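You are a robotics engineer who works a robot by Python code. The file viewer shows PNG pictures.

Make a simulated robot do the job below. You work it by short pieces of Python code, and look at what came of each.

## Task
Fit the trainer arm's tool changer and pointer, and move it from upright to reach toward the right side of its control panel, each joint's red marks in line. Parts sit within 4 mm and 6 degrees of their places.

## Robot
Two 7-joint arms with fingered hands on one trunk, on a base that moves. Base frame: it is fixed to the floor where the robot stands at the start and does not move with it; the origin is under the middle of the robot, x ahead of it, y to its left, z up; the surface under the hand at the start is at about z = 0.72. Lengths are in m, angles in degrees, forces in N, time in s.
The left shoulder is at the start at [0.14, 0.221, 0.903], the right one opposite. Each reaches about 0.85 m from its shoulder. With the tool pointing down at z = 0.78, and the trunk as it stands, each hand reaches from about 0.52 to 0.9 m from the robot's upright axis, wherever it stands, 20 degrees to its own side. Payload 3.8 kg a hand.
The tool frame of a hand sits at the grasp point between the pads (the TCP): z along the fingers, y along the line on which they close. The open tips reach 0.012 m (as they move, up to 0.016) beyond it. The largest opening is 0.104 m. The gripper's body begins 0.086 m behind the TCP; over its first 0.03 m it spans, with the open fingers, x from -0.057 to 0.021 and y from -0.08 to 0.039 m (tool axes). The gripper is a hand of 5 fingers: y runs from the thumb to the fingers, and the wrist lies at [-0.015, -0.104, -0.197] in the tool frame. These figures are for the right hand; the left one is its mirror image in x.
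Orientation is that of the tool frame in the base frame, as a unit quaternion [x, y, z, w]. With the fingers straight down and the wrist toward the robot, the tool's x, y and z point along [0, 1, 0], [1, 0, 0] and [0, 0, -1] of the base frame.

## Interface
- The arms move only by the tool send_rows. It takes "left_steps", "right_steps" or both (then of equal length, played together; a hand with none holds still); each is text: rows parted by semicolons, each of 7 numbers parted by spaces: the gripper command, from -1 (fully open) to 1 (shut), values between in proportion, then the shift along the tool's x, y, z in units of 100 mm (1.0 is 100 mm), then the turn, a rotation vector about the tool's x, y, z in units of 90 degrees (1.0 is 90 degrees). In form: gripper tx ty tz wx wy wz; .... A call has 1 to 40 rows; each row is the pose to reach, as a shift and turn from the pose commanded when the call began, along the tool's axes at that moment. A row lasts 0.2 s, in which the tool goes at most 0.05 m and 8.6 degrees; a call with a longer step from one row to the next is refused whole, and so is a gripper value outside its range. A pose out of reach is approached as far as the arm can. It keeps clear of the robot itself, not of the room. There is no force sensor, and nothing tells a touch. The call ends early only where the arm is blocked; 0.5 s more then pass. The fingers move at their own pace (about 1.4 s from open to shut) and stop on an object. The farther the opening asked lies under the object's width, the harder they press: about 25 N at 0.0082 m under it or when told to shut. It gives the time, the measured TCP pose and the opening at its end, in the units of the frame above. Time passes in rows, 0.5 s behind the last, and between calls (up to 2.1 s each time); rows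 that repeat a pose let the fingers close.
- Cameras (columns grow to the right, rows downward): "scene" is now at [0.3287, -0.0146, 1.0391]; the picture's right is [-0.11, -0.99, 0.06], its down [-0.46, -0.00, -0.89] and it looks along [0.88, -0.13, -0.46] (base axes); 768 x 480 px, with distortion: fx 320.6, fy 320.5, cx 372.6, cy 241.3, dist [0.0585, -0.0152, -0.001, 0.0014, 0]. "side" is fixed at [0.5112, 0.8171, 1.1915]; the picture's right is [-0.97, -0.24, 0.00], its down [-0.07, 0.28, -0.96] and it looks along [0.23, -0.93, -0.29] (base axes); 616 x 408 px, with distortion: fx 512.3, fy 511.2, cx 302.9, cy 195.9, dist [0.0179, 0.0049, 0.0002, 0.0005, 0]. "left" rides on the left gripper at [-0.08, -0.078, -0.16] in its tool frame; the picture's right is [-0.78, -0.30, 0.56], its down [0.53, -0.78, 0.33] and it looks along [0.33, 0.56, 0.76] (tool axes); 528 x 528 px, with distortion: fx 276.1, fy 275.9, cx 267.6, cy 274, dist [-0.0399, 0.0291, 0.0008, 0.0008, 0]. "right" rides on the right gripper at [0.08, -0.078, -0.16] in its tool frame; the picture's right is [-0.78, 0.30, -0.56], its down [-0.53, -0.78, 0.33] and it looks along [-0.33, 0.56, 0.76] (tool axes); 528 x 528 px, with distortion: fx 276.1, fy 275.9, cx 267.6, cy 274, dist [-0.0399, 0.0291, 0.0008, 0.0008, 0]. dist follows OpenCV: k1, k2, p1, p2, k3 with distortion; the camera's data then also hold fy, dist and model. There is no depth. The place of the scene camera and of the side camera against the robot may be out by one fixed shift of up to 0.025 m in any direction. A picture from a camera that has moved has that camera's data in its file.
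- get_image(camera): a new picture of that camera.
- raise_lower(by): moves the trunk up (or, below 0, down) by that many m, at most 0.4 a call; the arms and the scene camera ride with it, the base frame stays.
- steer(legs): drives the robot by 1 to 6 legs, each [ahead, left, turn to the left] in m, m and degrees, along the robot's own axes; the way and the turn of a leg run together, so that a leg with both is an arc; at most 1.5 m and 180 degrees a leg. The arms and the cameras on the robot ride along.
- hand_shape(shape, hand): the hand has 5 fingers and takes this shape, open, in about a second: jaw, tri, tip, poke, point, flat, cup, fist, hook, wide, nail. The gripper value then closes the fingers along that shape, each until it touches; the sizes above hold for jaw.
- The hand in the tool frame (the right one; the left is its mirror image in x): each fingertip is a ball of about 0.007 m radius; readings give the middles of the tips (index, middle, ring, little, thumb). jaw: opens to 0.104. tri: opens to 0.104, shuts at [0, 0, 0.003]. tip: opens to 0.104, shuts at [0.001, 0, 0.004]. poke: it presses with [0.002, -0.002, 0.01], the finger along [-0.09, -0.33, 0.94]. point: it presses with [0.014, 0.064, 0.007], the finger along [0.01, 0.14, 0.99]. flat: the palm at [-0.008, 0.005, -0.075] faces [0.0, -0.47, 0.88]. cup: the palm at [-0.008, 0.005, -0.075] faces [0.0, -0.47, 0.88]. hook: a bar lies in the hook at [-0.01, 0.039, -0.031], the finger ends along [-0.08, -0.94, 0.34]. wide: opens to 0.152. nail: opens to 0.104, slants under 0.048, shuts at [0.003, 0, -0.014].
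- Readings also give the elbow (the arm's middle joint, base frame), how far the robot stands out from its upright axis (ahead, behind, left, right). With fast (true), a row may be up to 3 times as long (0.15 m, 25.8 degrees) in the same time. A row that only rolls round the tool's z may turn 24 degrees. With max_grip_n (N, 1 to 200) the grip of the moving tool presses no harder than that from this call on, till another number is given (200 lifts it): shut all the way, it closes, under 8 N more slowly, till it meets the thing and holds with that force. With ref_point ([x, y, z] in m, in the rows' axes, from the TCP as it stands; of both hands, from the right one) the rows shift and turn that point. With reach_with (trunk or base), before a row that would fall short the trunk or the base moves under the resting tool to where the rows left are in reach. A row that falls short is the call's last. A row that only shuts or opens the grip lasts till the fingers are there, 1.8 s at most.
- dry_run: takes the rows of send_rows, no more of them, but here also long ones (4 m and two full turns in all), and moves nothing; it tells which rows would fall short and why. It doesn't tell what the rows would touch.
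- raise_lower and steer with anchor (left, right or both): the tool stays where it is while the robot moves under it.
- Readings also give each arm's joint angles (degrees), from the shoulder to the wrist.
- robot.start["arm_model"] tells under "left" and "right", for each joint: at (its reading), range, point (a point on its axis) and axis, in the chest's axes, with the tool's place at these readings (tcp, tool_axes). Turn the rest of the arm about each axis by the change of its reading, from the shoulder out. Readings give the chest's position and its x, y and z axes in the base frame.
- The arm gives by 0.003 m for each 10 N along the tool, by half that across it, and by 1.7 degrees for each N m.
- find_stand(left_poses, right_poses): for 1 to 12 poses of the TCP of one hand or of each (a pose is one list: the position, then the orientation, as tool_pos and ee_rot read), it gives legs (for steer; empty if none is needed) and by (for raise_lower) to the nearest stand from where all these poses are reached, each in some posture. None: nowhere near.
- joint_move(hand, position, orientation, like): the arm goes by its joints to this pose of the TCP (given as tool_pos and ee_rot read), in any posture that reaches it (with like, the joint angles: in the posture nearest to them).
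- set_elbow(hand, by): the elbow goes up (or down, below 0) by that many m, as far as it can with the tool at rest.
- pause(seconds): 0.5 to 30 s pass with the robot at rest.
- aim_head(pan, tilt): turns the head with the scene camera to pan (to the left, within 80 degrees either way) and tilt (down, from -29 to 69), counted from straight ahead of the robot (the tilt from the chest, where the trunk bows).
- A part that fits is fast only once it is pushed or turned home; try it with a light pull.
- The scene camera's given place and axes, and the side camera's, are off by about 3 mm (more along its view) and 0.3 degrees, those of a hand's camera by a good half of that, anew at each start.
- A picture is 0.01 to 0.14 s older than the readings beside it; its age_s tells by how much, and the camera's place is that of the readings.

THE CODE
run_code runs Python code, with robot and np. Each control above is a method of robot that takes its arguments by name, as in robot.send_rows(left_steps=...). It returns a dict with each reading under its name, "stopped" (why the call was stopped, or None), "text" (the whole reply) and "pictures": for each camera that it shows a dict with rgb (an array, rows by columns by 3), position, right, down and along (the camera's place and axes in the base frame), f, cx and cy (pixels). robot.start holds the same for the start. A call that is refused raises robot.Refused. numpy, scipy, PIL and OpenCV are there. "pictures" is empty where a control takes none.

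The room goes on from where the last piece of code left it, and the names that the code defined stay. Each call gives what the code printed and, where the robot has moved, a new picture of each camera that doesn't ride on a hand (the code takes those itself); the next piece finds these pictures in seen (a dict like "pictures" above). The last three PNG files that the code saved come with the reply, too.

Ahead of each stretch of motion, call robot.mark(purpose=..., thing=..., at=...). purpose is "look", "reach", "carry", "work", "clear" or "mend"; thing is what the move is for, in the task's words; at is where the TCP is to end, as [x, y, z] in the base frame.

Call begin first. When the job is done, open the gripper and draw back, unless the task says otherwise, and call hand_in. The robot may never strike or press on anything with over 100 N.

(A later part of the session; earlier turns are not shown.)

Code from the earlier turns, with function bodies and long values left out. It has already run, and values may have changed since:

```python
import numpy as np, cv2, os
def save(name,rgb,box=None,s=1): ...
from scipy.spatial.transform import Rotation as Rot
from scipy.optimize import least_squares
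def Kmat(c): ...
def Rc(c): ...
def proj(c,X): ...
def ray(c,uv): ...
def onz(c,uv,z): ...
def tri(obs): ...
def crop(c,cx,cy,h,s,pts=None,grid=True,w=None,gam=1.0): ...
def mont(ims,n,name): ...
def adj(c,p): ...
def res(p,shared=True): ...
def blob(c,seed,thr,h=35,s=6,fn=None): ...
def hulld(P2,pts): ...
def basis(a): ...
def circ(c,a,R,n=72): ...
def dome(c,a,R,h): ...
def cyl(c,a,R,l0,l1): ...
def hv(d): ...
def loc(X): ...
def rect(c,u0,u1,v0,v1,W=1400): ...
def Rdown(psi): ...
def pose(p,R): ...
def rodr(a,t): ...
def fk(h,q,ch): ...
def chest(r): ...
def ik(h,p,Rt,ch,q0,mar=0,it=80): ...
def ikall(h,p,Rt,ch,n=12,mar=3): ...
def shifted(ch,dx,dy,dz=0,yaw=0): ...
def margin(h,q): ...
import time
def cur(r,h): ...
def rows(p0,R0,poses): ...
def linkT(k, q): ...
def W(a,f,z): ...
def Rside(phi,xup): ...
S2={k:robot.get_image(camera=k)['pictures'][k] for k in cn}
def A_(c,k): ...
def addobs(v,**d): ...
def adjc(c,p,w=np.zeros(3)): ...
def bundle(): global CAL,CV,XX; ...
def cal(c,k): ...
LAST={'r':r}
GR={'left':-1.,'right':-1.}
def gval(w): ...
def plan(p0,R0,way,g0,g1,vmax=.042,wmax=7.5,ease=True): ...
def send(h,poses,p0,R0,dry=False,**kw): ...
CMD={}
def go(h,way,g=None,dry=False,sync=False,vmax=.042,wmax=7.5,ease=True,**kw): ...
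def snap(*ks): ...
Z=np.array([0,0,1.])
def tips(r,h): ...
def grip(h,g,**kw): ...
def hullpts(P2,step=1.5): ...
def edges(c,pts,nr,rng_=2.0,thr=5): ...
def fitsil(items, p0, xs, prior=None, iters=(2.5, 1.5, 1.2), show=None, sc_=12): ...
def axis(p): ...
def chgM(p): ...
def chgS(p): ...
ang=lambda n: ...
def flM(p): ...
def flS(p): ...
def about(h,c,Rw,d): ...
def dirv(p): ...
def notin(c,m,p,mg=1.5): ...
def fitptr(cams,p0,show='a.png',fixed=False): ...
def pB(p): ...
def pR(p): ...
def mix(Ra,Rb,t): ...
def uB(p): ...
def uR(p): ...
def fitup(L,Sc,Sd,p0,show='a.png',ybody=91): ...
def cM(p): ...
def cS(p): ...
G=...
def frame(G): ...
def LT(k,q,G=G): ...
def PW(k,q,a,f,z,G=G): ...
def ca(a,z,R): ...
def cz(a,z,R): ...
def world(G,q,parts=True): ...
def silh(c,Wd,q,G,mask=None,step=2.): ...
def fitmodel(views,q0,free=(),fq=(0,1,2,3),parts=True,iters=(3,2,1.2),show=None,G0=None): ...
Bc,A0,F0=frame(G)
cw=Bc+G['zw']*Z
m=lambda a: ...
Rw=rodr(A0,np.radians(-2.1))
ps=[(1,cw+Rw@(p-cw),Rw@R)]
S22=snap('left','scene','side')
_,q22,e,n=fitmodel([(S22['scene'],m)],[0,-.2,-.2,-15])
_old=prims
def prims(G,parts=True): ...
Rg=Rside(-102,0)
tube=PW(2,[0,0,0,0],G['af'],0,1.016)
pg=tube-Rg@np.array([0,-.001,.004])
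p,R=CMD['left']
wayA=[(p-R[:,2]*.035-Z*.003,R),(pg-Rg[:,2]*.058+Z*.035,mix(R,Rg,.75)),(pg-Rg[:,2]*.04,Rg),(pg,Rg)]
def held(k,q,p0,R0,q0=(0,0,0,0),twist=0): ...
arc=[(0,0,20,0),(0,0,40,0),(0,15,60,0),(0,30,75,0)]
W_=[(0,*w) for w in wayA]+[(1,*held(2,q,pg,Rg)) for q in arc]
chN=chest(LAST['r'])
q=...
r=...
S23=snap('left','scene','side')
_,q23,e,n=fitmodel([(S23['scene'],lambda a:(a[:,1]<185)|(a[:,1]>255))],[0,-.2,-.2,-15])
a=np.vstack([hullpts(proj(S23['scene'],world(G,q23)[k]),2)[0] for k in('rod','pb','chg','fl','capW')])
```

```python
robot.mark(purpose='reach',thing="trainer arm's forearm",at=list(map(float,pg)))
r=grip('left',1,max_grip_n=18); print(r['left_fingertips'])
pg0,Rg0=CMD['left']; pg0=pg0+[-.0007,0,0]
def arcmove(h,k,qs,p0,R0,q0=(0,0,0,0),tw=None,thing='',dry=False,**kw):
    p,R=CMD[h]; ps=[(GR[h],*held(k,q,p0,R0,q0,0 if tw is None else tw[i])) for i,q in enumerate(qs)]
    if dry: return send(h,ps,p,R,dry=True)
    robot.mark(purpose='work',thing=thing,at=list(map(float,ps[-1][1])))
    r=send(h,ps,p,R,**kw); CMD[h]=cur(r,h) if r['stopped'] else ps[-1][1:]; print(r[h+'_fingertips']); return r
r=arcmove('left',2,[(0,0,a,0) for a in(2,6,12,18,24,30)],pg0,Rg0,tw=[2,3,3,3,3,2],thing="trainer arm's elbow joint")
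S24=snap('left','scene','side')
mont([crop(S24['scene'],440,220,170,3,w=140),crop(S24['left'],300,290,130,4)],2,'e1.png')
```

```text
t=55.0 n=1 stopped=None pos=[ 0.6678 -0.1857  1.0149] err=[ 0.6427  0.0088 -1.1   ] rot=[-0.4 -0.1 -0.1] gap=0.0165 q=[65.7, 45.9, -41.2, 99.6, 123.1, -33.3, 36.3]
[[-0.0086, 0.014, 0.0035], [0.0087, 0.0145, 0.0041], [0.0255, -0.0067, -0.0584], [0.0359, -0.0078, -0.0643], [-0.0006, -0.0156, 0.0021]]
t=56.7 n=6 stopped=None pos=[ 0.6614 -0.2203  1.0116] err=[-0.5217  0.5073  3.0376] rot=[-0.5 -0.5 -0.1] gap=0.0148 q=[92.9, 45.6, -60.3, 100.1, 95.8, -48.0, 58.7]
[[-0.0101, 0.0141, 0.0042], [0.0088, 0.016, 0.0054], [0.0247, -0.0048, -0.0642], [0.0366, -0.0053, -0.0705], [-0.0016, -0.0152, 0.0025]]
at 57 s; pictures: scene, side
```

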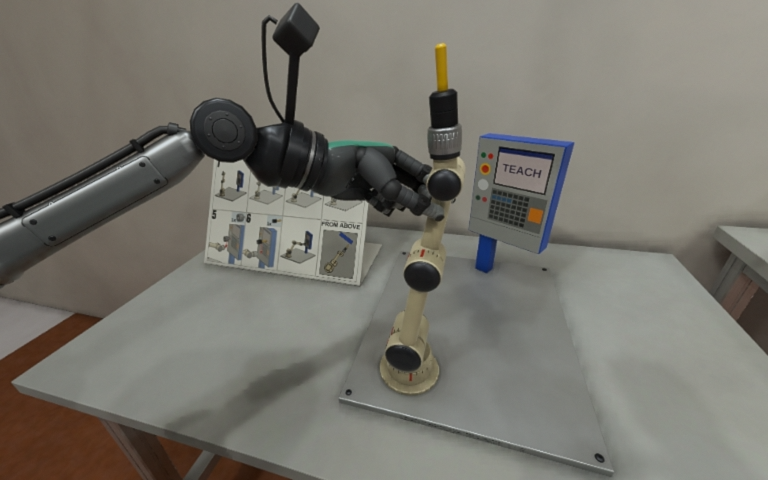

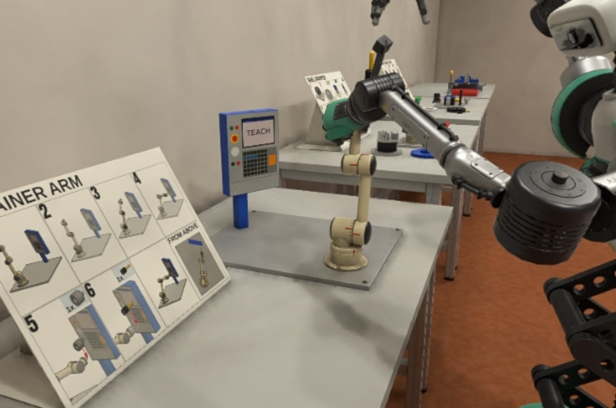

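```python
def coarse(c,pts,q0,fq=(1,2,3)):
    # pts: dict name->pixel of capE centre, capW centre, rod tip
    loc={'E':(1,G['ce']-.003,G['ze']),'W':(3,G['cw']-.003,G['zw']),'T':(3,G['aw'],G['zf']+.083),'S':(1,G['cs']-.003,G['zs'])}
    q=np.array(q0,float); fq=list(fq)
    def r(p):
        q[fq]=p; return np.concatenate([proj(c,PW(loc[k][0],q,loc[k][1],0,loc[k][2]))[0]-uv for k,uv in pts.items()])
    s=least_squares(r,q[fq]); q[fq]=s.x; return q
qc=coarse(S24['scene'],dict(E=(422,277),W=(444,185),T=(440.5,44)),[0,8,5,-15]); print(qc)
_,q24,e,n=fitmodel([(S24['scene'],lambda a:~((a[:,0]<445)&(a[:,1]>160)&(a[:,1]<225)))],qc,show='m.png'); print(q24,e,n)
mont([crop(S24['scene'],440,220,170,3,w=140),crop(S24['left'],300,290,130,4)],2,'e2.png'); time.sleep(1)
```

```text
[  0.       9.2166  -0.3596 -14.6695]
[  0.099    8.8547   0.7295 -15.7564] 0.3058451257547006 392
at 57 s; pictures: m.png
```

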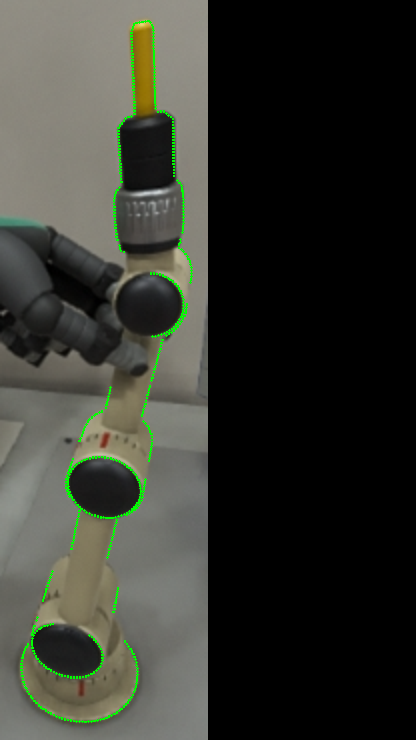

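```python
def Rupper(al,q1=30,q0=0):
    Rw=LT(1,[q0,q1,0,0])[0]; z=np.cos(np.radians(al))*A0-np.sin(np.radians(al))*F0; return Rw@np.c_[Z,np.cross(z,Z),z]
chN=chest(LAST['r']); pr,Rr=cur(LAST['r'],'right'); qr=LAST['r']['right_joint angles']; print(pr,qr)
tubeU=PW(1,[0,30,0,0],G['au'],0,G['zs']+.098)
for al in(40,55,70):
    Ru=Rupper(al); o,b=ikall('right',tubeU,Ru,chN,14,3); print(al,b,np.degrees(Rot.from_matrix(Rr.T@Ru).magnitude()))
    for q in sorted(o,key=lambda q:-margin('right',q))[:6]: pts=fk('right',q,chN)[2]; print('   ',q.round(),pts[3].round(2),pts[5].round(2))
    W_=[(0,np.array([.62,-.50,1.05]),mix(Rr,Ru,.45)),(0,np.array([.59,-.40,.9]),mix(Rr,Ru,.9)),(0,tubeU-.07*Ru[:,2],Ru),(0,tubeU,Ru)]
    print(robot.dry_run(right_steps=rows(pr,Rr,W_))['text'].split('\n')[0])
```

```text
[ 0.6042 -0.502   1.232 ] [2.2, 138.9, 47.8, 75.1, 120.8, -84.8, 21.7]
40 5.298753913771701e-06 129.43643744137947
    [ 117.   14. -131.  119.    1. -106. -110.] [ 0.45 -0.49  1.06] [ 0.41 -0.24  0.85]
    [ 132.   -2. -143.  119. -160.  103.   90.] [ 0.44 -0.41  1.13] [ 0.41 -0.24  0.85]
    [ 132.   -2. -144.  119. -160.  103.   90.] [ 0.44 -0.41  1.13] [ 0.41 -0.24  0.85]
    [  6.  -9. -33. 119. -71. -37. 169.] [ 0.13 -0.38  0.75] [ 0.41 -0.24  0.86]
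    [ -1. -20. -29. 119. -73. -26. 163.] [ 0.11 -0.33  0.77] [ 0.41 -0.24  0.86]
right hand would fall short: row 2, 3, 4 (row 2: joint 4 at its end (1 is at the shoulder); short by 0.087 m and 28.0 degrees; another posture of the arm reaches the last pose; with reach_with the robot looks for a place from which the rows are in reach)
55 6.470385957625978e-06 125.5367610376
    [ 105.   30. -126.  119.  -30.  -93. -120.] [ 0.43 -0.57  1.01] [ 0.42 -0.29  0.83]
    [ 105.   30. -126.  119.  -30.  -93. -120.] [ 0.43 -0.57  1.01] [ 0.42 -0.29  0.83]
    [  98.   34. -119.  119.  145.   89.   54.] [ 0.41 -0.58  0.98] [ 0.42 -0.29  0.83]
    [  30.   28.  -51.  119.  -61.  -50. -162.] [ 0.24 -0.56  0.77] [ 0.42 -0.29  0.83]
    [  6.  -1. -27. 119. -61. -19. 169.] [ 0.14 -0.42  0.74] [ 0.42 -0.29  0.83]
    [ -2. -20. -19. 119.  -4.  -7.  98.] [ 0.1  -0.33  0.76] [ 0.42 -0.29  0.83]
right hand would fall short: row 3 (row 3: the arm would meet the robot's body; short by 0.007 m and 1.0 degrees; another posture of the arm reaches the last pose; with reach_with the robot looks for a place from which the rows are in reach)
70 5.636828270747848e-06 122.59293777508246
    [ 15.  16. -29. 115.  99.  11.  27.] [ 0.18 -0.51  0.75] [ 0.45 -0.33  0.8 ]
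    [  39.   40.  -58.  115.  -73.  -40. -138.] [ 0.27 -0.61  0.81] [ 0.45 -0.33  0.8 ]
    [  9.   4. -21. 115.  16.  -1. 101.] [ 0.15 -0.45  0.74] [ 0.45 -0.33  0.8 ]
    [ 100.   39. -124.  115.  -52.  -77. -116.] [ 0.4  -0.6   0.98] [ 0.45 -0.33  0.8 ]
    [   9.    4.  -21.  115. -147.    1.  -96.] [ 0.15 -0.45  0.74] [ 0.45 -0.33  0.8 ]
    [   9.    4.  -21.  115. -159.    1.  -84.] [ 0.15 -0.45  0.74] [ 0.45 -0.33  0.8 ]
every row is in reach
at 57 s; pictures: scene, side
```

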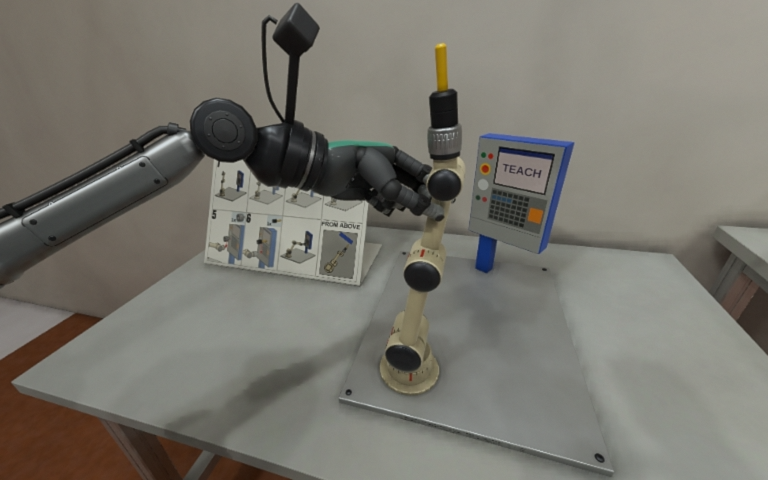

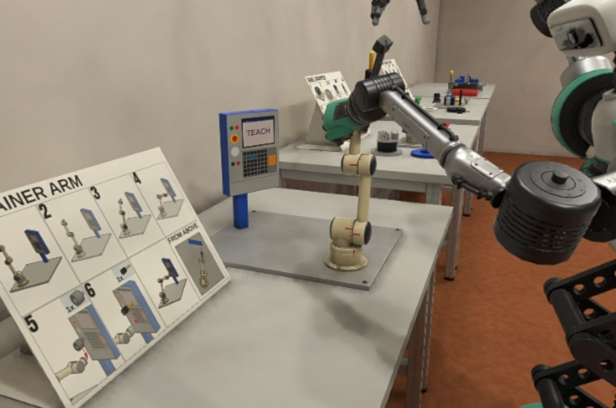

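```python
tubeU=PW(1,q24,G['au'],0,G['zs']+.092)
for al in(60,70,80):
    Ru=Rupper(al,q24[1]); 
    W_=[(0,np.array([.62,-.50,1.05]),mix(Rr,Ru,.45)),(0,np.array([.60,-.39,.92]),mix(Rr,Ru,.9)),(0,tubeU-.07*Ru[:,2],Ru),(0,tubeU,Ru)]
    print(al,robot.dry_run(right_steps=rows(pr,Rr,W_))['text'].split('\n')[0])
    ps=plan(pr,Rr,[w[1:] for w in W_],0,0); q=qr
    for i,(g_,a,b) in enumerate(ps):
        q,e=ik('right',a,b,chN,q,2,100); pts=fk('right',q,chN)[2]
        if i%4==3 or i==len(ps)-1: print('  ',a.round(3),round(e,3),q.round(),pts[3].round(2),pts[5].round(2))
def turned(ch,dx,dy,yaw):
    o=np.array([.0702,-.2188,0]); R=rodr(Z,np.radians(yaw)); return (R@(ch[0]-o)+o+[dx,dy,0],R@ch[1])
for st in((0,0,0),(0,0,-15),(0,0,-25),(0,-.1,0),(.05,-.1,0)):
    ch=turned(chN,*st); q=LAST['r']['left_joint angles']; s_=''
    for qq in((0,9,40,0),(0,9,75,0),(0,30,75,0),(20,30,75,0),(40,30,75,0),(50,30,75,0),(62,30,75,0)):
        a,b=held(2,qq,pg0,Rg0); q,e=ik('left',a,b,ch,q,2,200); s_+=f' {e:.3f}'
    print(st,s_,q.round())
c=cal(S2['right'],'right'); print('corner',onz(c,(170,489),.7215),'wheel',onz(c,(10,500),.15))
```

```text
60 every row is in reach
   [ 0.617 -0.501  1.128] 0.0 [  7. 115.  40. 102. 112. -64.  45.] [ 0.21 -0.7   1.17] [ 0.48 -0.57  1.29]
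   [ 0.619 -0.497  1.03 ] 0.0 [  9.  80.  31. 122.  86. -52.  66.] [ 0.18 -0.73  0.99] [ 0.45 -0.61  1.13]
   [ 0.607 -0.44   0.953] 0.0 [ -0.  50.  20. 137.  50. -35.  90.] [ 0.14 -0.67  0.85] [ 0.42 -0.55  0.98]
   [ 0.595 -0.304  0.894] 0.0 [ -2.   7. -11. 136.   7. -24.  93.] [ 0.1  -0.47  0.75] [ 0.39 -0.4   0.87]
   [ 0.637 -0.2    0.897] 0.0 [  5. -14. -22. 122.  -8. -22.  88.] [ 0.13 -0.36  0.75] [ 0.43 -0.29  0.86]
70 every row is in reach
   [ 0.617 -0.501  1.123] 0.0 [  5. 114.  41. 101. 115. -64.  42.] [ 0.21 -0.7   1.16] [ 0.49 -0.58  1.29]
   [ 0.618 -0.494  1.022] 0.0 [  5.  80.  32. 119.  96. -48.  58.] [ 0.18 -0.73  0.99] [ 0.47 -0.63  1.12]
   [ 0.602 -0.425  0.941] 0.0 [ -4.  54.  18. 133.  66. -24.  79.] [ 0.13 -0.68  0.87] [ 0.43 -0.56  0.95]
   [ 0.604 -0.274  0.888] 0.0 [  3.  13. -13. 130.  26. -20.  82.] [ 0.13 -0.5   0.74] [ 0.42 -0.4   0.85]
   [ 0.637 -0.2    0.897] 0.0 [ 11.  -3. -20. 121.  15. -23.  79.] [ 0.16 -0.42  0.74] [ 0.45 -0.32  0.86]
80 every row is in reach
   [ 0.617 -0.501  1.123] 0.0 [  3. 115.  42.  99. 118. -65.  38.] [ 0.22 -0.7   1.16] [ 0.5  -0.59  1.29]
   [ 0.618 -0.494  1.022] 0.0 [  1.  85.  34. 114. 109. -47.  46.] [ 0.18 -0.73  1.02] [ 0.48 -0.64  1.12]
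   [ 0.602 -0.425  0.942] 0.0 [ -5.  65.  17. 127. 104. -19.  48.] [ 0.15 -0.71  0.91] [ 0.45 -0.59  0.95]
   [ 0.614 -0.278  0.887] 0.0 [ 33.  56. -44. 124. 120.  17.  26.] [ 0.23 -0.67  0.86] [ 0.46 -0.43  0.85]
   [ 0.637 -0.2    0.897] 0.0 [ 49.  44. -59. 118. 136.  25.   9.] [ 0.3  -0.63  0.85] [ 0.48 -0.35  0.86]
(0, 0, 0)  0.000 0.000 0.000 0.000 0.030 0.045 0.060 [115. -21. -90.  19.  62. -99.  84.]
(0, 0, -15)  0.000 0.000 0.000 0.000 0.000 0.001 0.030 [ 116.   -6.  -95.   20.   65. -108.   83.]
(0, 0, -25)  0.000 0.000 0.000 0.000 0.000 0.000 0.000 [ 118.   13. -100.   36.   72. -113.   90.]
(0, -0.1, 0)  0.000 0.000 0.000 0.000 0.000 0.008 0.033 [ 117.  -11. -100.   24.   70. -102.   80.]
(0.05, -0.1, 0)  0.000 0.000 0.000 0.000 0.000 0.000 0.000 [ 116.  -13.  -92.   25.   64. -109.   80.]
corner [ 0.4368 -0.6865  0.7215] wheel [ 0.244  -0.4641  0.15  ]
at 57 s; pictures: scene, side
```

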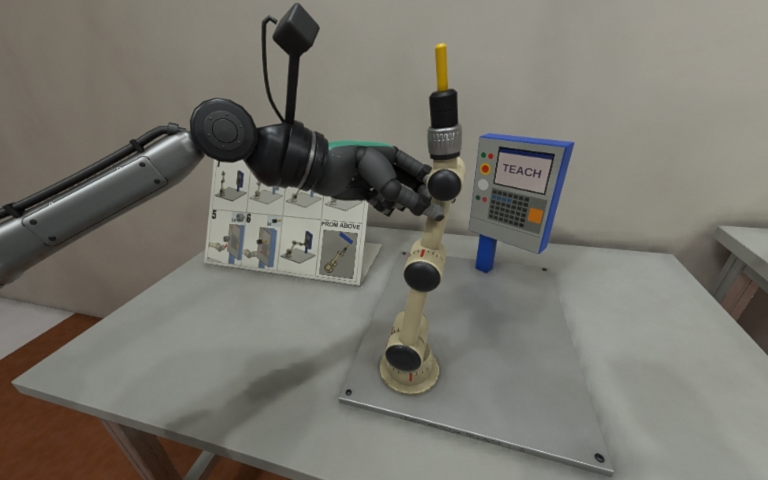

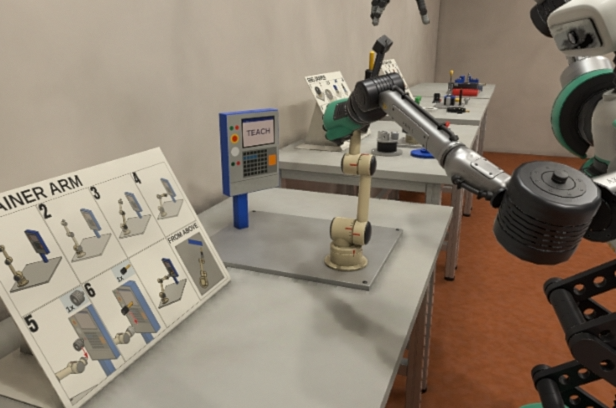

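```python
Ru=Rupper(70,q24[1]); pu_=tubeU-Ru@np.array([0,-.001,.004])
way=[([.62,-.50,1.05],mix(Rr,Ru,.45)),([.60,-.39,.92],mix(Rr,Ru,.9)),(pu_-.07*Ru[:,2],Ru),(pu_,Ru)]
print(go('right',way,gval(.05),dry=True))
robot.mark(purpose='reach',thing="trainer arm's upper arm",at=list(map(float,pu_)))
r=go('right',way,gval(.05)); print(r['right_fingertips'],r['left_tool_pos'],r['chest position'])
S25=snap('left','right','scene','side')
_,q25,e,n=fitmodel([(S25['scene'],lambda a:~((a[:,0]<445)&(a[:,1]>160)&(a[:,1]<225))&(a[:,1]<290))],q24); print(q25,e,n)
p,R=cur(r,'right'); print(R.T@(PW(1,q25,G['au'],0,G['zs']+.092)-p))
mont([crop(S25['scene'],440,270,150,3,w=140),crop(S25['right'],240,300,130,3,proj(S25['right'],world(G,q25)['tubeU']))],2,'r1.png')
```

```text
every row is in reach
t=60.9 n=19 stopped=None pos=[ 0.6357 -0.2041  0.8979] err=[-0.1022 -0.0811  1.1442] rot=[0.2 0.1 0.1] gap=0.0501 q=[11.4, -1.3, -19.9, 121.7, 14.7, -23.4, 81.5]
[[0.0056, 0.0323, 0.004], [-0.0107, 0.0321, 0.0043], [-0.027, 0.0313, -0.0003], [-0.0419, 0.0342, -0.0111], [-0.0004, -0.033, 0.0035]] [0.6618, -0.2208, 1.0115] [0.1242, -0.2212, 1.0411]
[  0.2985   8.9049   0.7635 -16.0014] 0.24272138315873804 252
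[-0.0011 -0.0008  0.0038]
at 61 s; pictures: scene, side, r1.png
```

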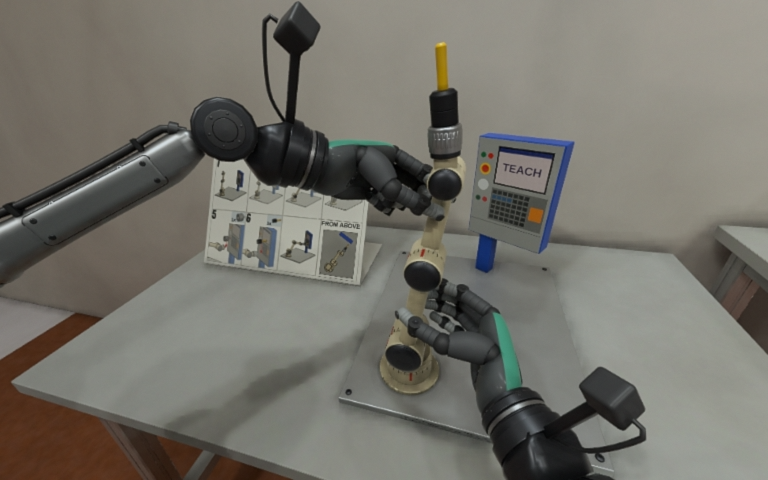

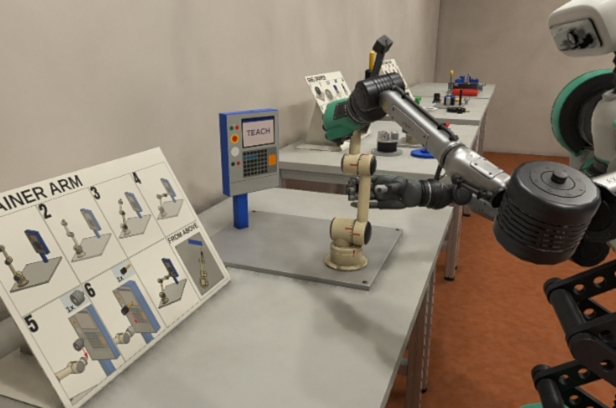

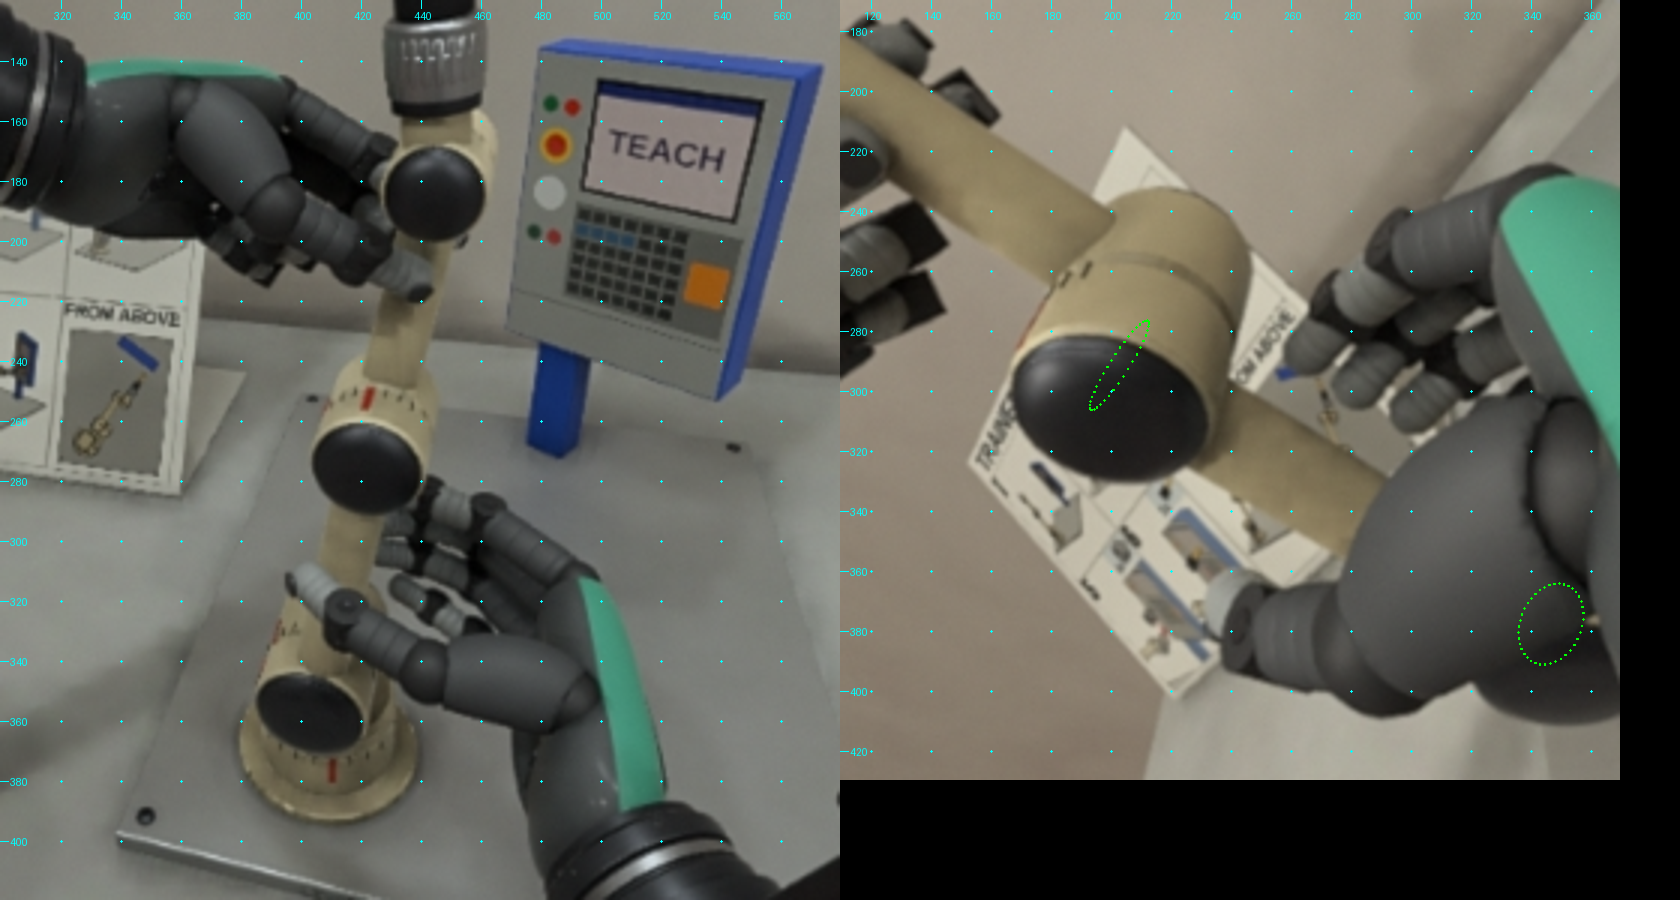

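```python
robot.mark(purpose='reach',thing="trainer arm's upper arm",at=list(map(float,pu_)))
r=grip('right',1,max_grip_n=20); print(r['right_fingertips'])
p,R=CMD['left']; Rw,tw_=LT(2,q25); off=np.array([0,-.001,.004])
x=Rw.T@(p+R@off-tw_)-Bc; print('grasp in link',x@A0,x@F0,x[2]); zg=1.014
def lpose(q,tw):
    R=rodr(LT(0,q)[0]@A0,np.radians(tw))@LT(2,q)[0]@Rg0
    return PW(2,q,G['af']-.0005,0,zg)-R@off,R
seq=[(4,19),(10,14),(17,9),(25,5),(32,3),(39,2),(45,2)]
ps=[(1,*lpose([0,9.3,a,0],t_)) for a,t_ in seq]
print(send('left',ps,p,R,dry=True))
robot.mark(purpose='work',thing="trainer arm's elbow joint",at=list(map(float,ps[-1][1])))
r=send('left',ps,p,R); CMD['left']=ps[-1][1:]; print(r['left_fingertips'],r['right_tool_pos'],r['right_fingertips'])
S26=snap('left','right','scene','side')
mont([crop(S26['scene'],470,230,150,3,w=140),crop(S26['right'],190,270,150,3)],2,'r2.png')
```

```text
t=63.0 n=1 stopped=None pos=[ 0.6361 -0.2047  0.8975] err=[ 0.2978 -0.6811  0.7442] rot=[-0.  -0.   0.2] gap=0.0173 q=[11.4, -1.2, -19.8, 121.7, 14.7, -23.5, 81.4]
[[0.0061, 0.0157, 0.0049], [-0.0112, 0.0167, 0.0042], [-0.0279, 0.0161, 0.0002], [-0.0423, 0.0118, -0.0127], [-0.0005, -0.0156, 0.0025]]
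grasp in link -0.007452835170291072 0.0026250682389734885 1.0095165905903398
every row is in reach
t=64.8 n=7 stopped=None pos=[ 0.6561 -0.2662  0.9927] err=[-0.3922 -1.86    5.5058] rot=[-0.1 -0.2 -0.1] gap=0.0161 q=[107.7, 33.0, -71.2, 96.2, 81.3, -65.1, 66.9]
[[-0.0083, 0.0117, 0.004], [0.0071, 0.0135, 0.0028], [0.0253, -0.0041, -0.0665], [0.0366, -0.0053, -0.0705], [0.0013, -0.0169, 0.0035]] [0.6351, -0.2061, 0.8975] [[0.0061, 0.0157, 0.0049], [-0.0112, 0.0167, 0.0042], [-0.0266, 0.0161, 0.0], [-0.0423, 0.0118, -0.0127], [-0.0005, -0.0156, 0.0025]]
at 65 s; pictures: scene, side, r2.png
```

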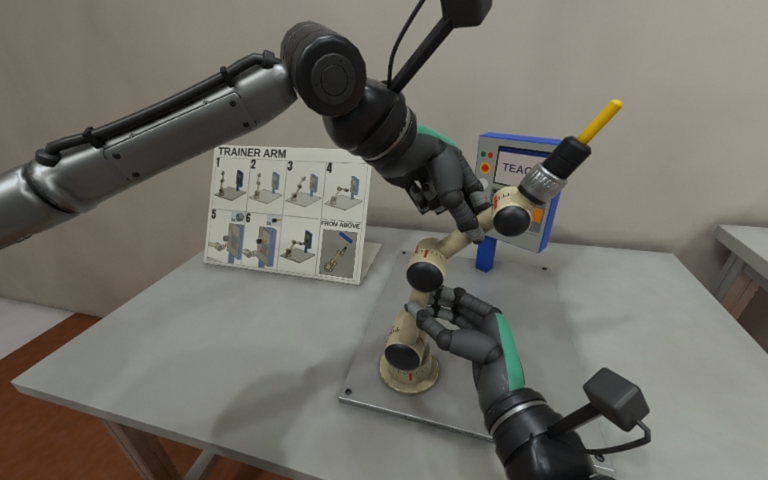

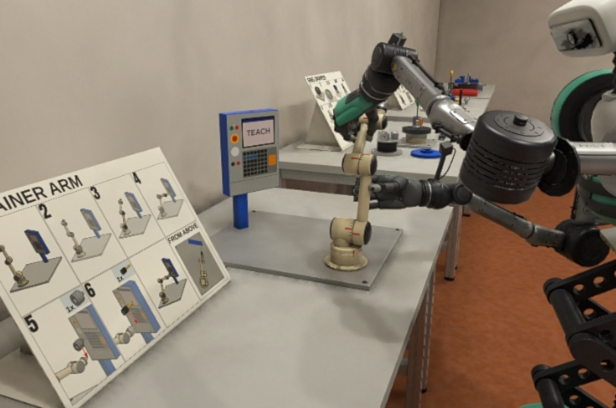

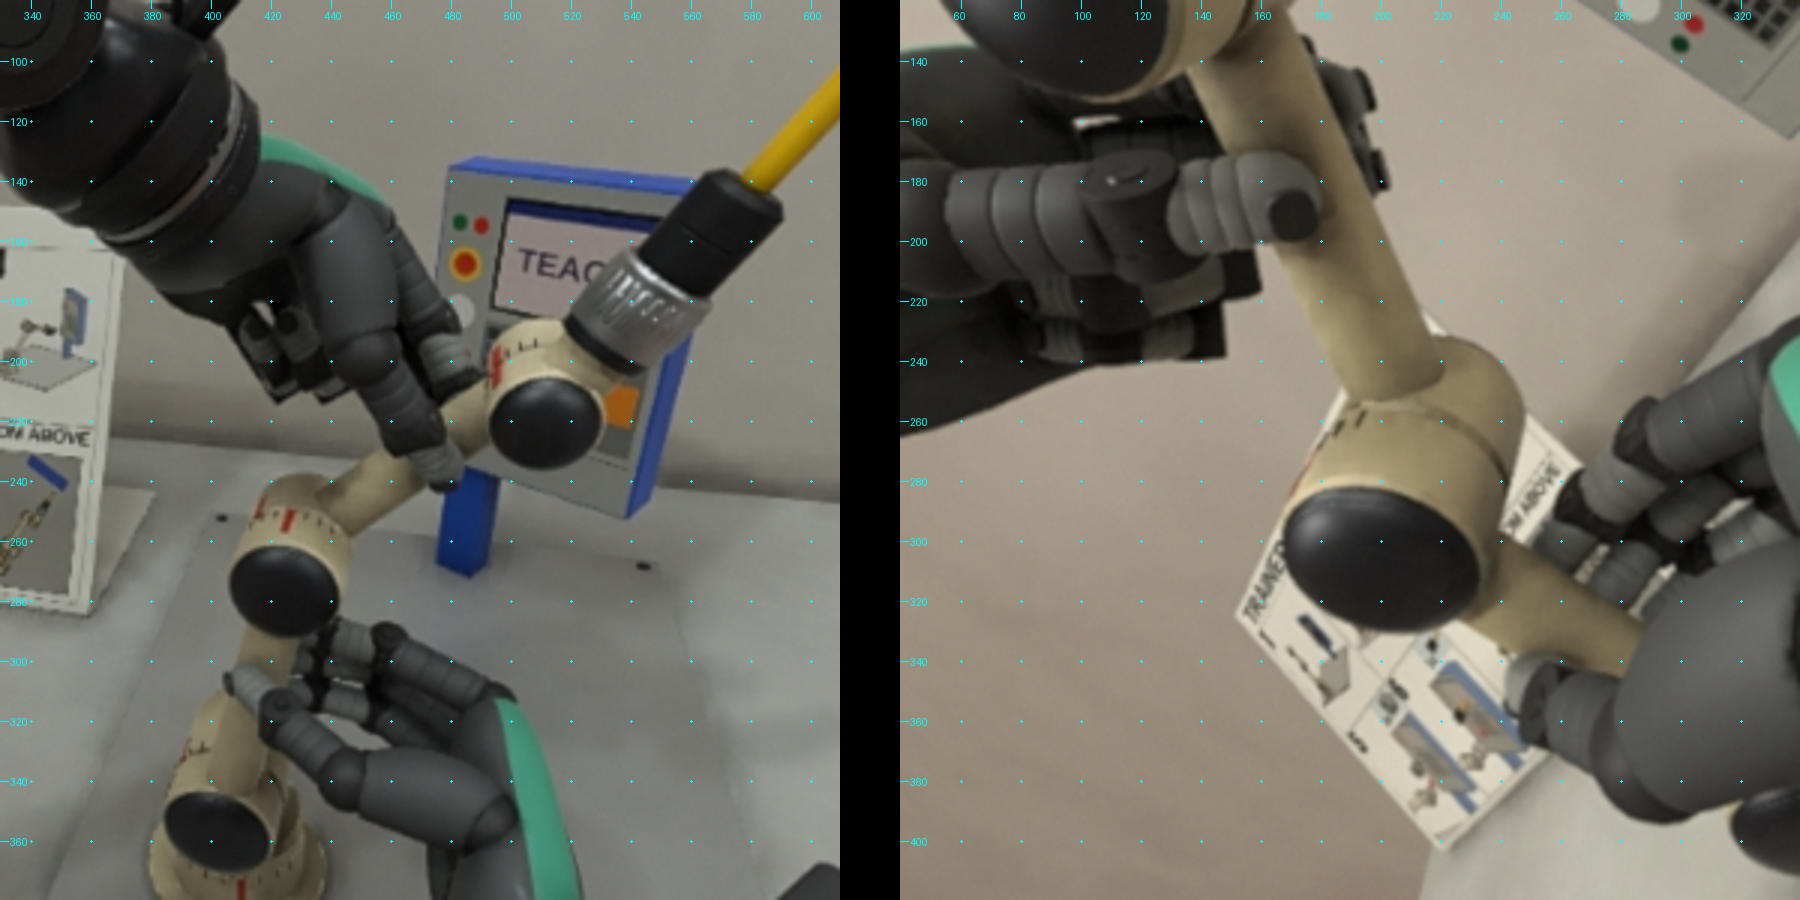

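```python
def handmask(c,r,hands=('left','right'),rad=.016):
    # rough occluders: fingers and palm of each hand
    pts=[]
    for h in hands:
        p,R=cur(r,h); T=np.array(r[h+'_fingertips']); sg=1 if h=='right' else -1
        for i,t in enumerate(T):
            b=np.array([t[0],.035,-.06]) if i<4 else np.array([0,-.04,-.08])
            pts+=[p+R@(t+(b-t)*u) for u in np.linspace(0,1,8)]
        pts+=[p+R@np.array([-sg*x,y,z]) for x in(0,.02,.04) for y,z in((.02,-.07),(0,-.09),(-.03,-.11),(-.06,-.14),(-.1,-.19))]
    pts=np.array(pts); d=(pts-c['position'])@c['along']; k=d>.03; uv=proj(c,pts[k]); rr=c['f']*rad/d[k]
    return lambda a:(np.linalg.norm(a[:,None]-uv[None],axis=2)>rr).all(1)
qc=coarse(S26['scene'],dict(E=(424.5,277),W=(511.5,221),T=(616.5,104)),[0,9,42,-15]); print(qc)
_,q26,e,n=fitmodel([(S26['scene'],handmask(S26['scene'],r))],qc,show='m.png'); print(q26,e,n)
p,R=cur(r,'left'); Rw,tw_=LT(2,q26); x=Rw.T@(p+R@off-tw_)-Bc; print('grasp in link',x@A0,x@F0,x[2])
```

```text
[  0.      10.3495  35.3611 -14.8681]
[ -1.3107  10.9279  34.3827 -15.05  ] 0.22293914291782357 397
grasp in link -0.005398382796264765 0.004866033009782561 1.0162046914220924
at 65 s; pictures: m.png
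```

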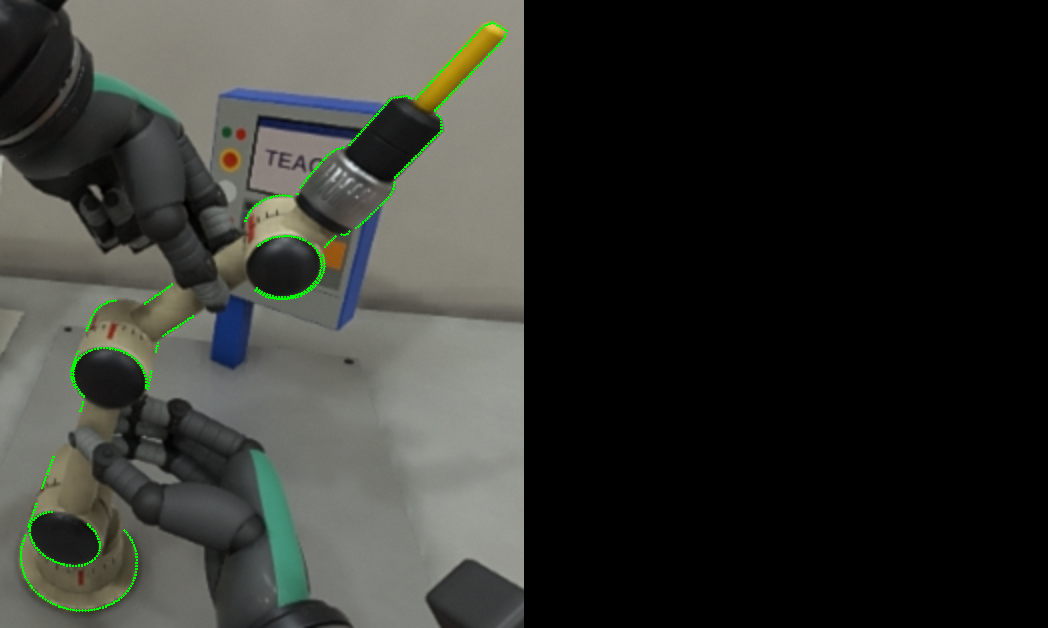

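```python
p,R=CMD['left']; qb=q26.copy()
A_s=np.linspace(qb[2],73,7)[1:]
qs=[[qb[0],qb[1]-.5*(i+1)/6,a,0] for i,a in enumerate(A_s)]; tw=list(np.linspace(-1,-5,6))
print(arcmove('left',2,qs,p,R,q0=qb,tw=tw,dry=True))
r=arcmove('left',2,qs,p,R,q0=qb,tw=tw,thing="trainer arm's elbow joint"); print(r['right_tool_pos'])
S27=snap('left','right','scene','side')
mont([crop(S27['scene'],520,250,110,3,w=160),crop(S27['left'],260,320,110,4)],2,'r3.png')
```

```text
every row is in reach
t=66.4 n=6 stopped=None pos=[ 0.6523 -0.2823  0.9494] err=[-1.9026 -2.9514  1.5374] rot=[-0.  -0.1 -0.3] gap=0.0151 q=[118.2, 15.1, -84.1, 86.9, 71.4, -84.4, 64.6]
[[-0.0083, 0.0117, 0.004], [0.0088, 0.0141, 0.0039], [0.0253, -0.0041, -0.0665], [0.0366, -0.0053, -0.0705], [0.0013, -0.0169, 0.0035]]
[0.6358, -0.206, 0.8977]
at 66 s; pictures: scene, side, r3.png
```

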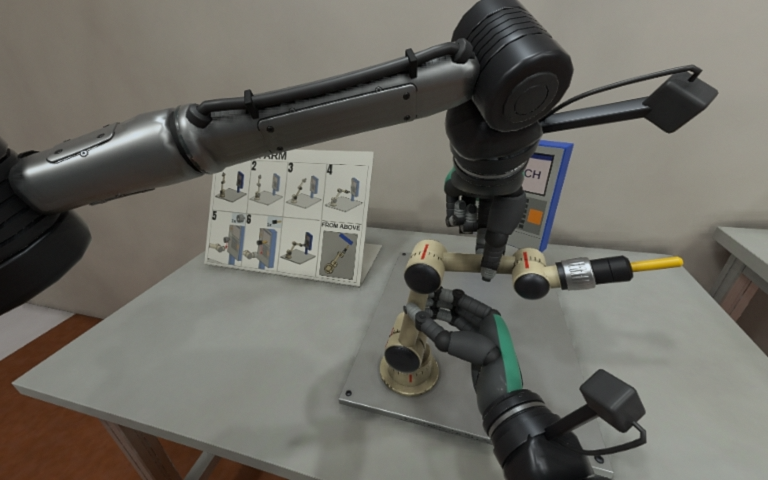

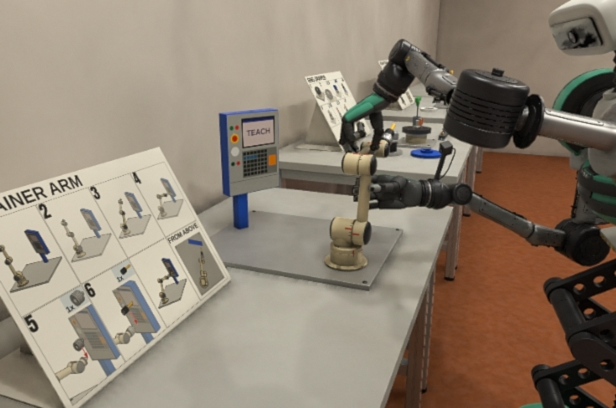

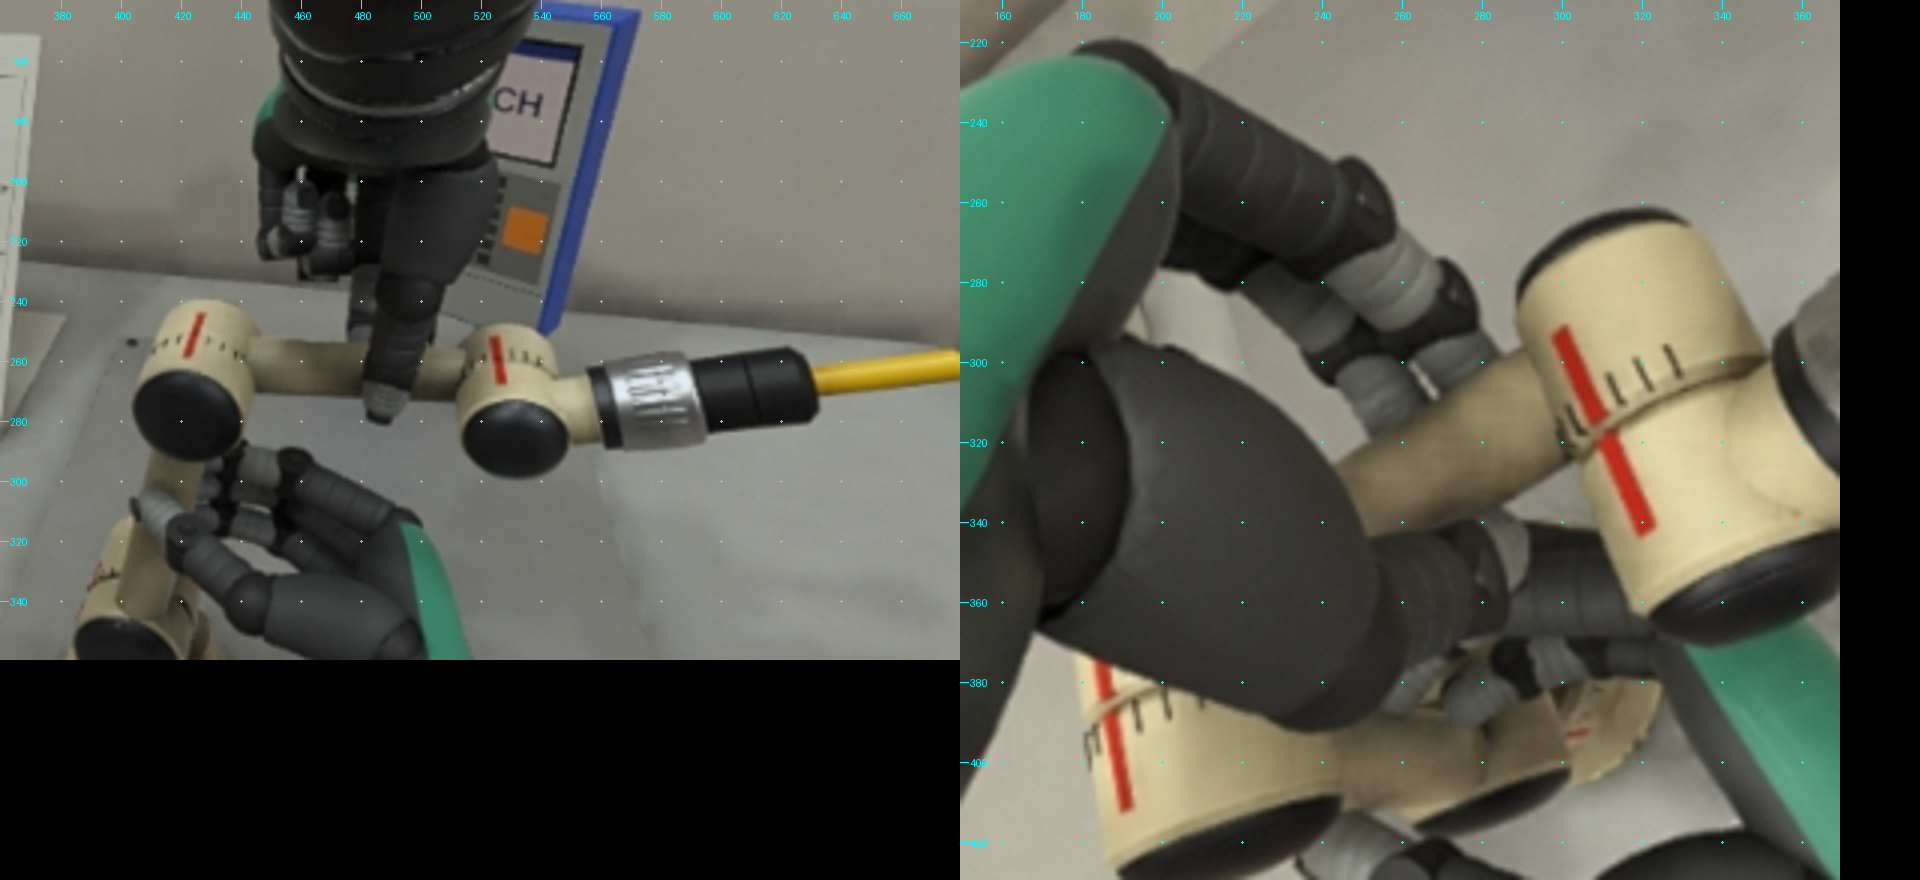

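```python
qc=coarse(S27['scene'],dict(E=(422,278),W=(531,286),T=(681,261.5)),[0,9,75,-15]); print(qc)
_,q27,e,n=fitmodel([(S27['scene'],handmask(S27['scene'],r))],qc,show='m.png'); print(q27,e,n)
_,q27b,e,n=fitmodel([(S27[k],handmask(S27[k],r)) for k in('scene','right','left')],q27); print(q27b,e,n)
for pp_ in(cur(r,'left'),CMD['left']):
    p,R=pp_; Rw,tw_=LT(2,q27); x=Rw.T@(p+R@off-tw_)-Bc; print('grasp in link',x@A0,x@F0,x[2],np.degrees(Rot.from_matrix(Rw.T@R@Rg0.T).as_rotvec()))
mont([crop(S27['scene'],423,252,20,16),crop(S27['left'],188,392,26,12),crop(S27['left'],310,317,32,10)],3,'r4.png')
```

```text
[  0.      10.3979  73.2794 -11.1015]
[ -2.0254   9.945   74.1957 -14.529 ] 0.20488447131418752 415
[ -1.8676   9.988   74.2829 -14.6057] 0.3344103745946825 658
grasp in link -0.005558566457204281 0.00581199108186703 1.0159519659138156 [5.4145 0.7313 0.8599]
grasp in link -0.004166747840585134 0.0070118505743405465 1.0125973701875985 [5.4638 1.0787 0.8171]
at 66 s; pictures: m.png, r4.png
```

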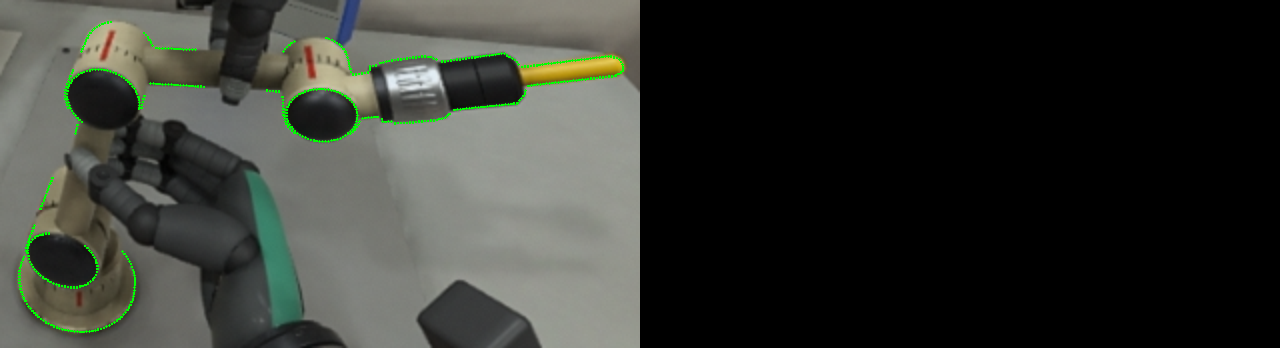

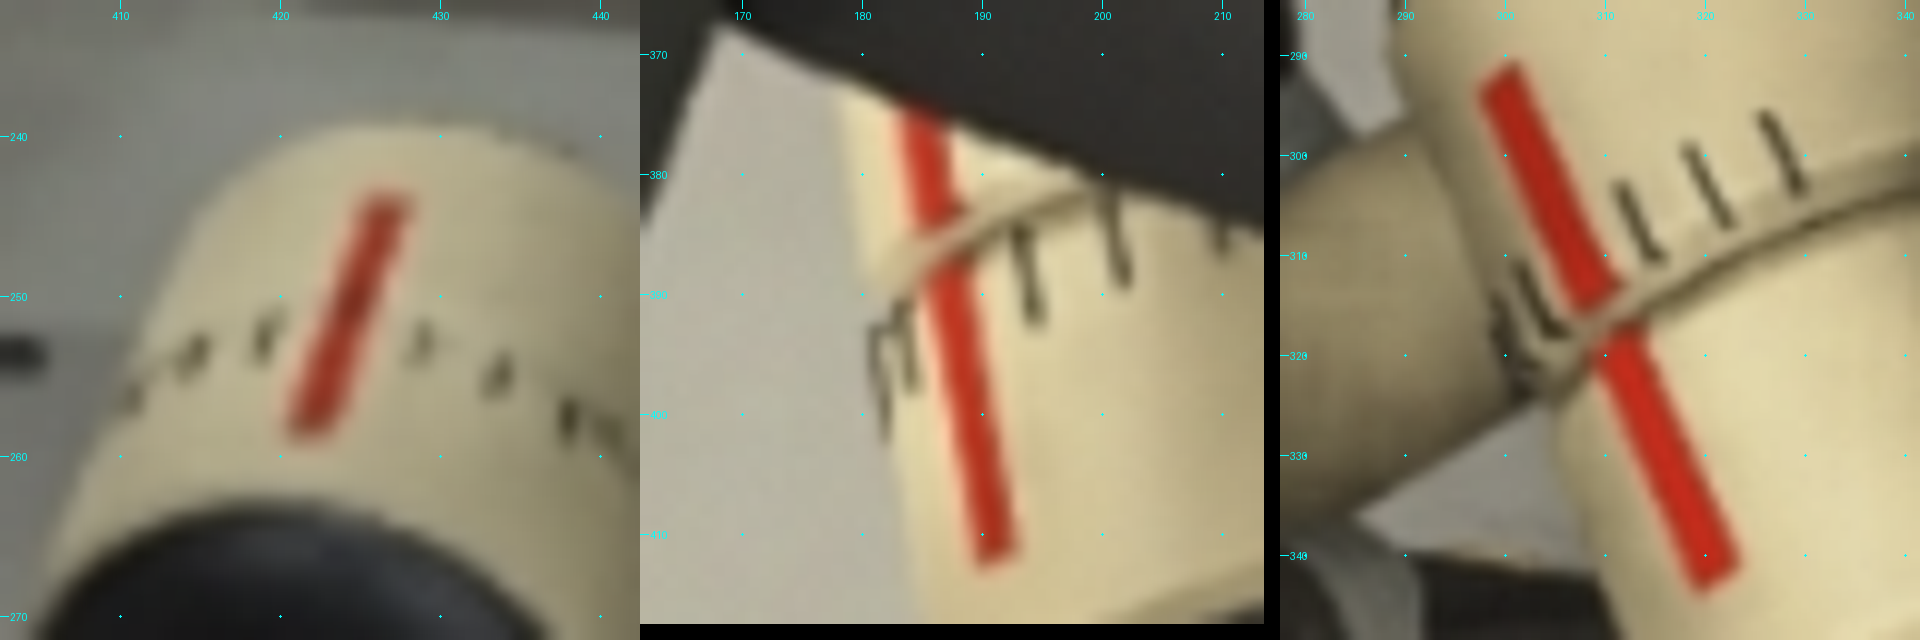

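```python
pR,RR=CMD['right']; pL,RL=CMD['left']
wayR=[(pR-RR[:,2]*.07,RR),(np.array([.55,-.39,.875]),RR),(np.array([.51,-.54,.87]),rodr(Z,np.radians(-8))@RR)]
psR=plan(pR,RR,wayR,gval(.06),gval(.06)); print(len(psR),send('right',psR,pR,RR,dry=True))
# left: neutral grip point in the link frame, a little preload
def lhold(q,da=0,df=.0045,tw=2,zg=1.0155):
    R=rodr(LT(0,q)[0]@A0,np.radians(tw))@LT(2,q)[0]@Rg0
    return PW(2,q,-.0058+da,df,zg)-R@off,R
print(send('left',[(1,*lhold([-1,a,75,0])) for a in(12,16,21,26,29)],pL,RL,dry=True))
chN=chest(LAST['r']); thumb=np.array([0,-.048,.003])
def lpush(q0,lag,tilt=0,q1=30,q2=75,s=1.022,gap=.0175):
    q=[q0,q1,q2,0]; R=rodr(Z,np.radians(-lag))@rodr(LT(0,q)[0]@A0,np.radians(tilt))@LT(2,q)[0]@Rg0
    return PW(2,q,G['af']-gap,.002,s)-R@thumb,R
for lag,tilt in((25,0),(35,0),(45,0),(25,-15),(35,-15),(45,-15)):
    q=LAST['r']['left_joint angles']; s_=''
    for q0 in(0,20,40,50,63):
        a,b=lpush(q0,lag*q0/60,tilt*q0/60); q,e=ik('left',a,b,chN,q,2,200); s_+=f' {e:.3f}'
    print(lag,tilt,s_,q.round(),a.round(3))
```

```text
11 every row is in reach
every row is in reach
25 0  0.000 0.001 0.027 0.037 0.048 [113. -21. -90.  16.  58. -84.  61.] [ 0.818 -0.267  0.905]
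35 0  0.000 0.000 0.022 0.032 0.041 [113. -21. -90.  16.  59. -79.  52.] [ 0.821 -0.275  0.905]
45 0  0.000 0.000 0.018 0.026 0.035 [113. -21. -90.  16.  61. -75.  43.] [ 0.823 -0.283  0.905]
25 -15  0.000 0.000 0.008 0.013 0.016 [114. -21. -90.  12.  66. -77.  64.] [ 0.818 -0.267  0.905]
35 -15  0.000 0.000 0.005 0.010 0.046 [114. -17. -90.  18.  68. -74.  56.] [ 0.821 -0.275  0.905]
45 -15  0.000 0.000 0.003 0.008 0.022 [114. -18. -90.  16.  72. -69.  45.] [ 0.824 -0.284  0.905]
at 66 s; pictures: scene, side
```

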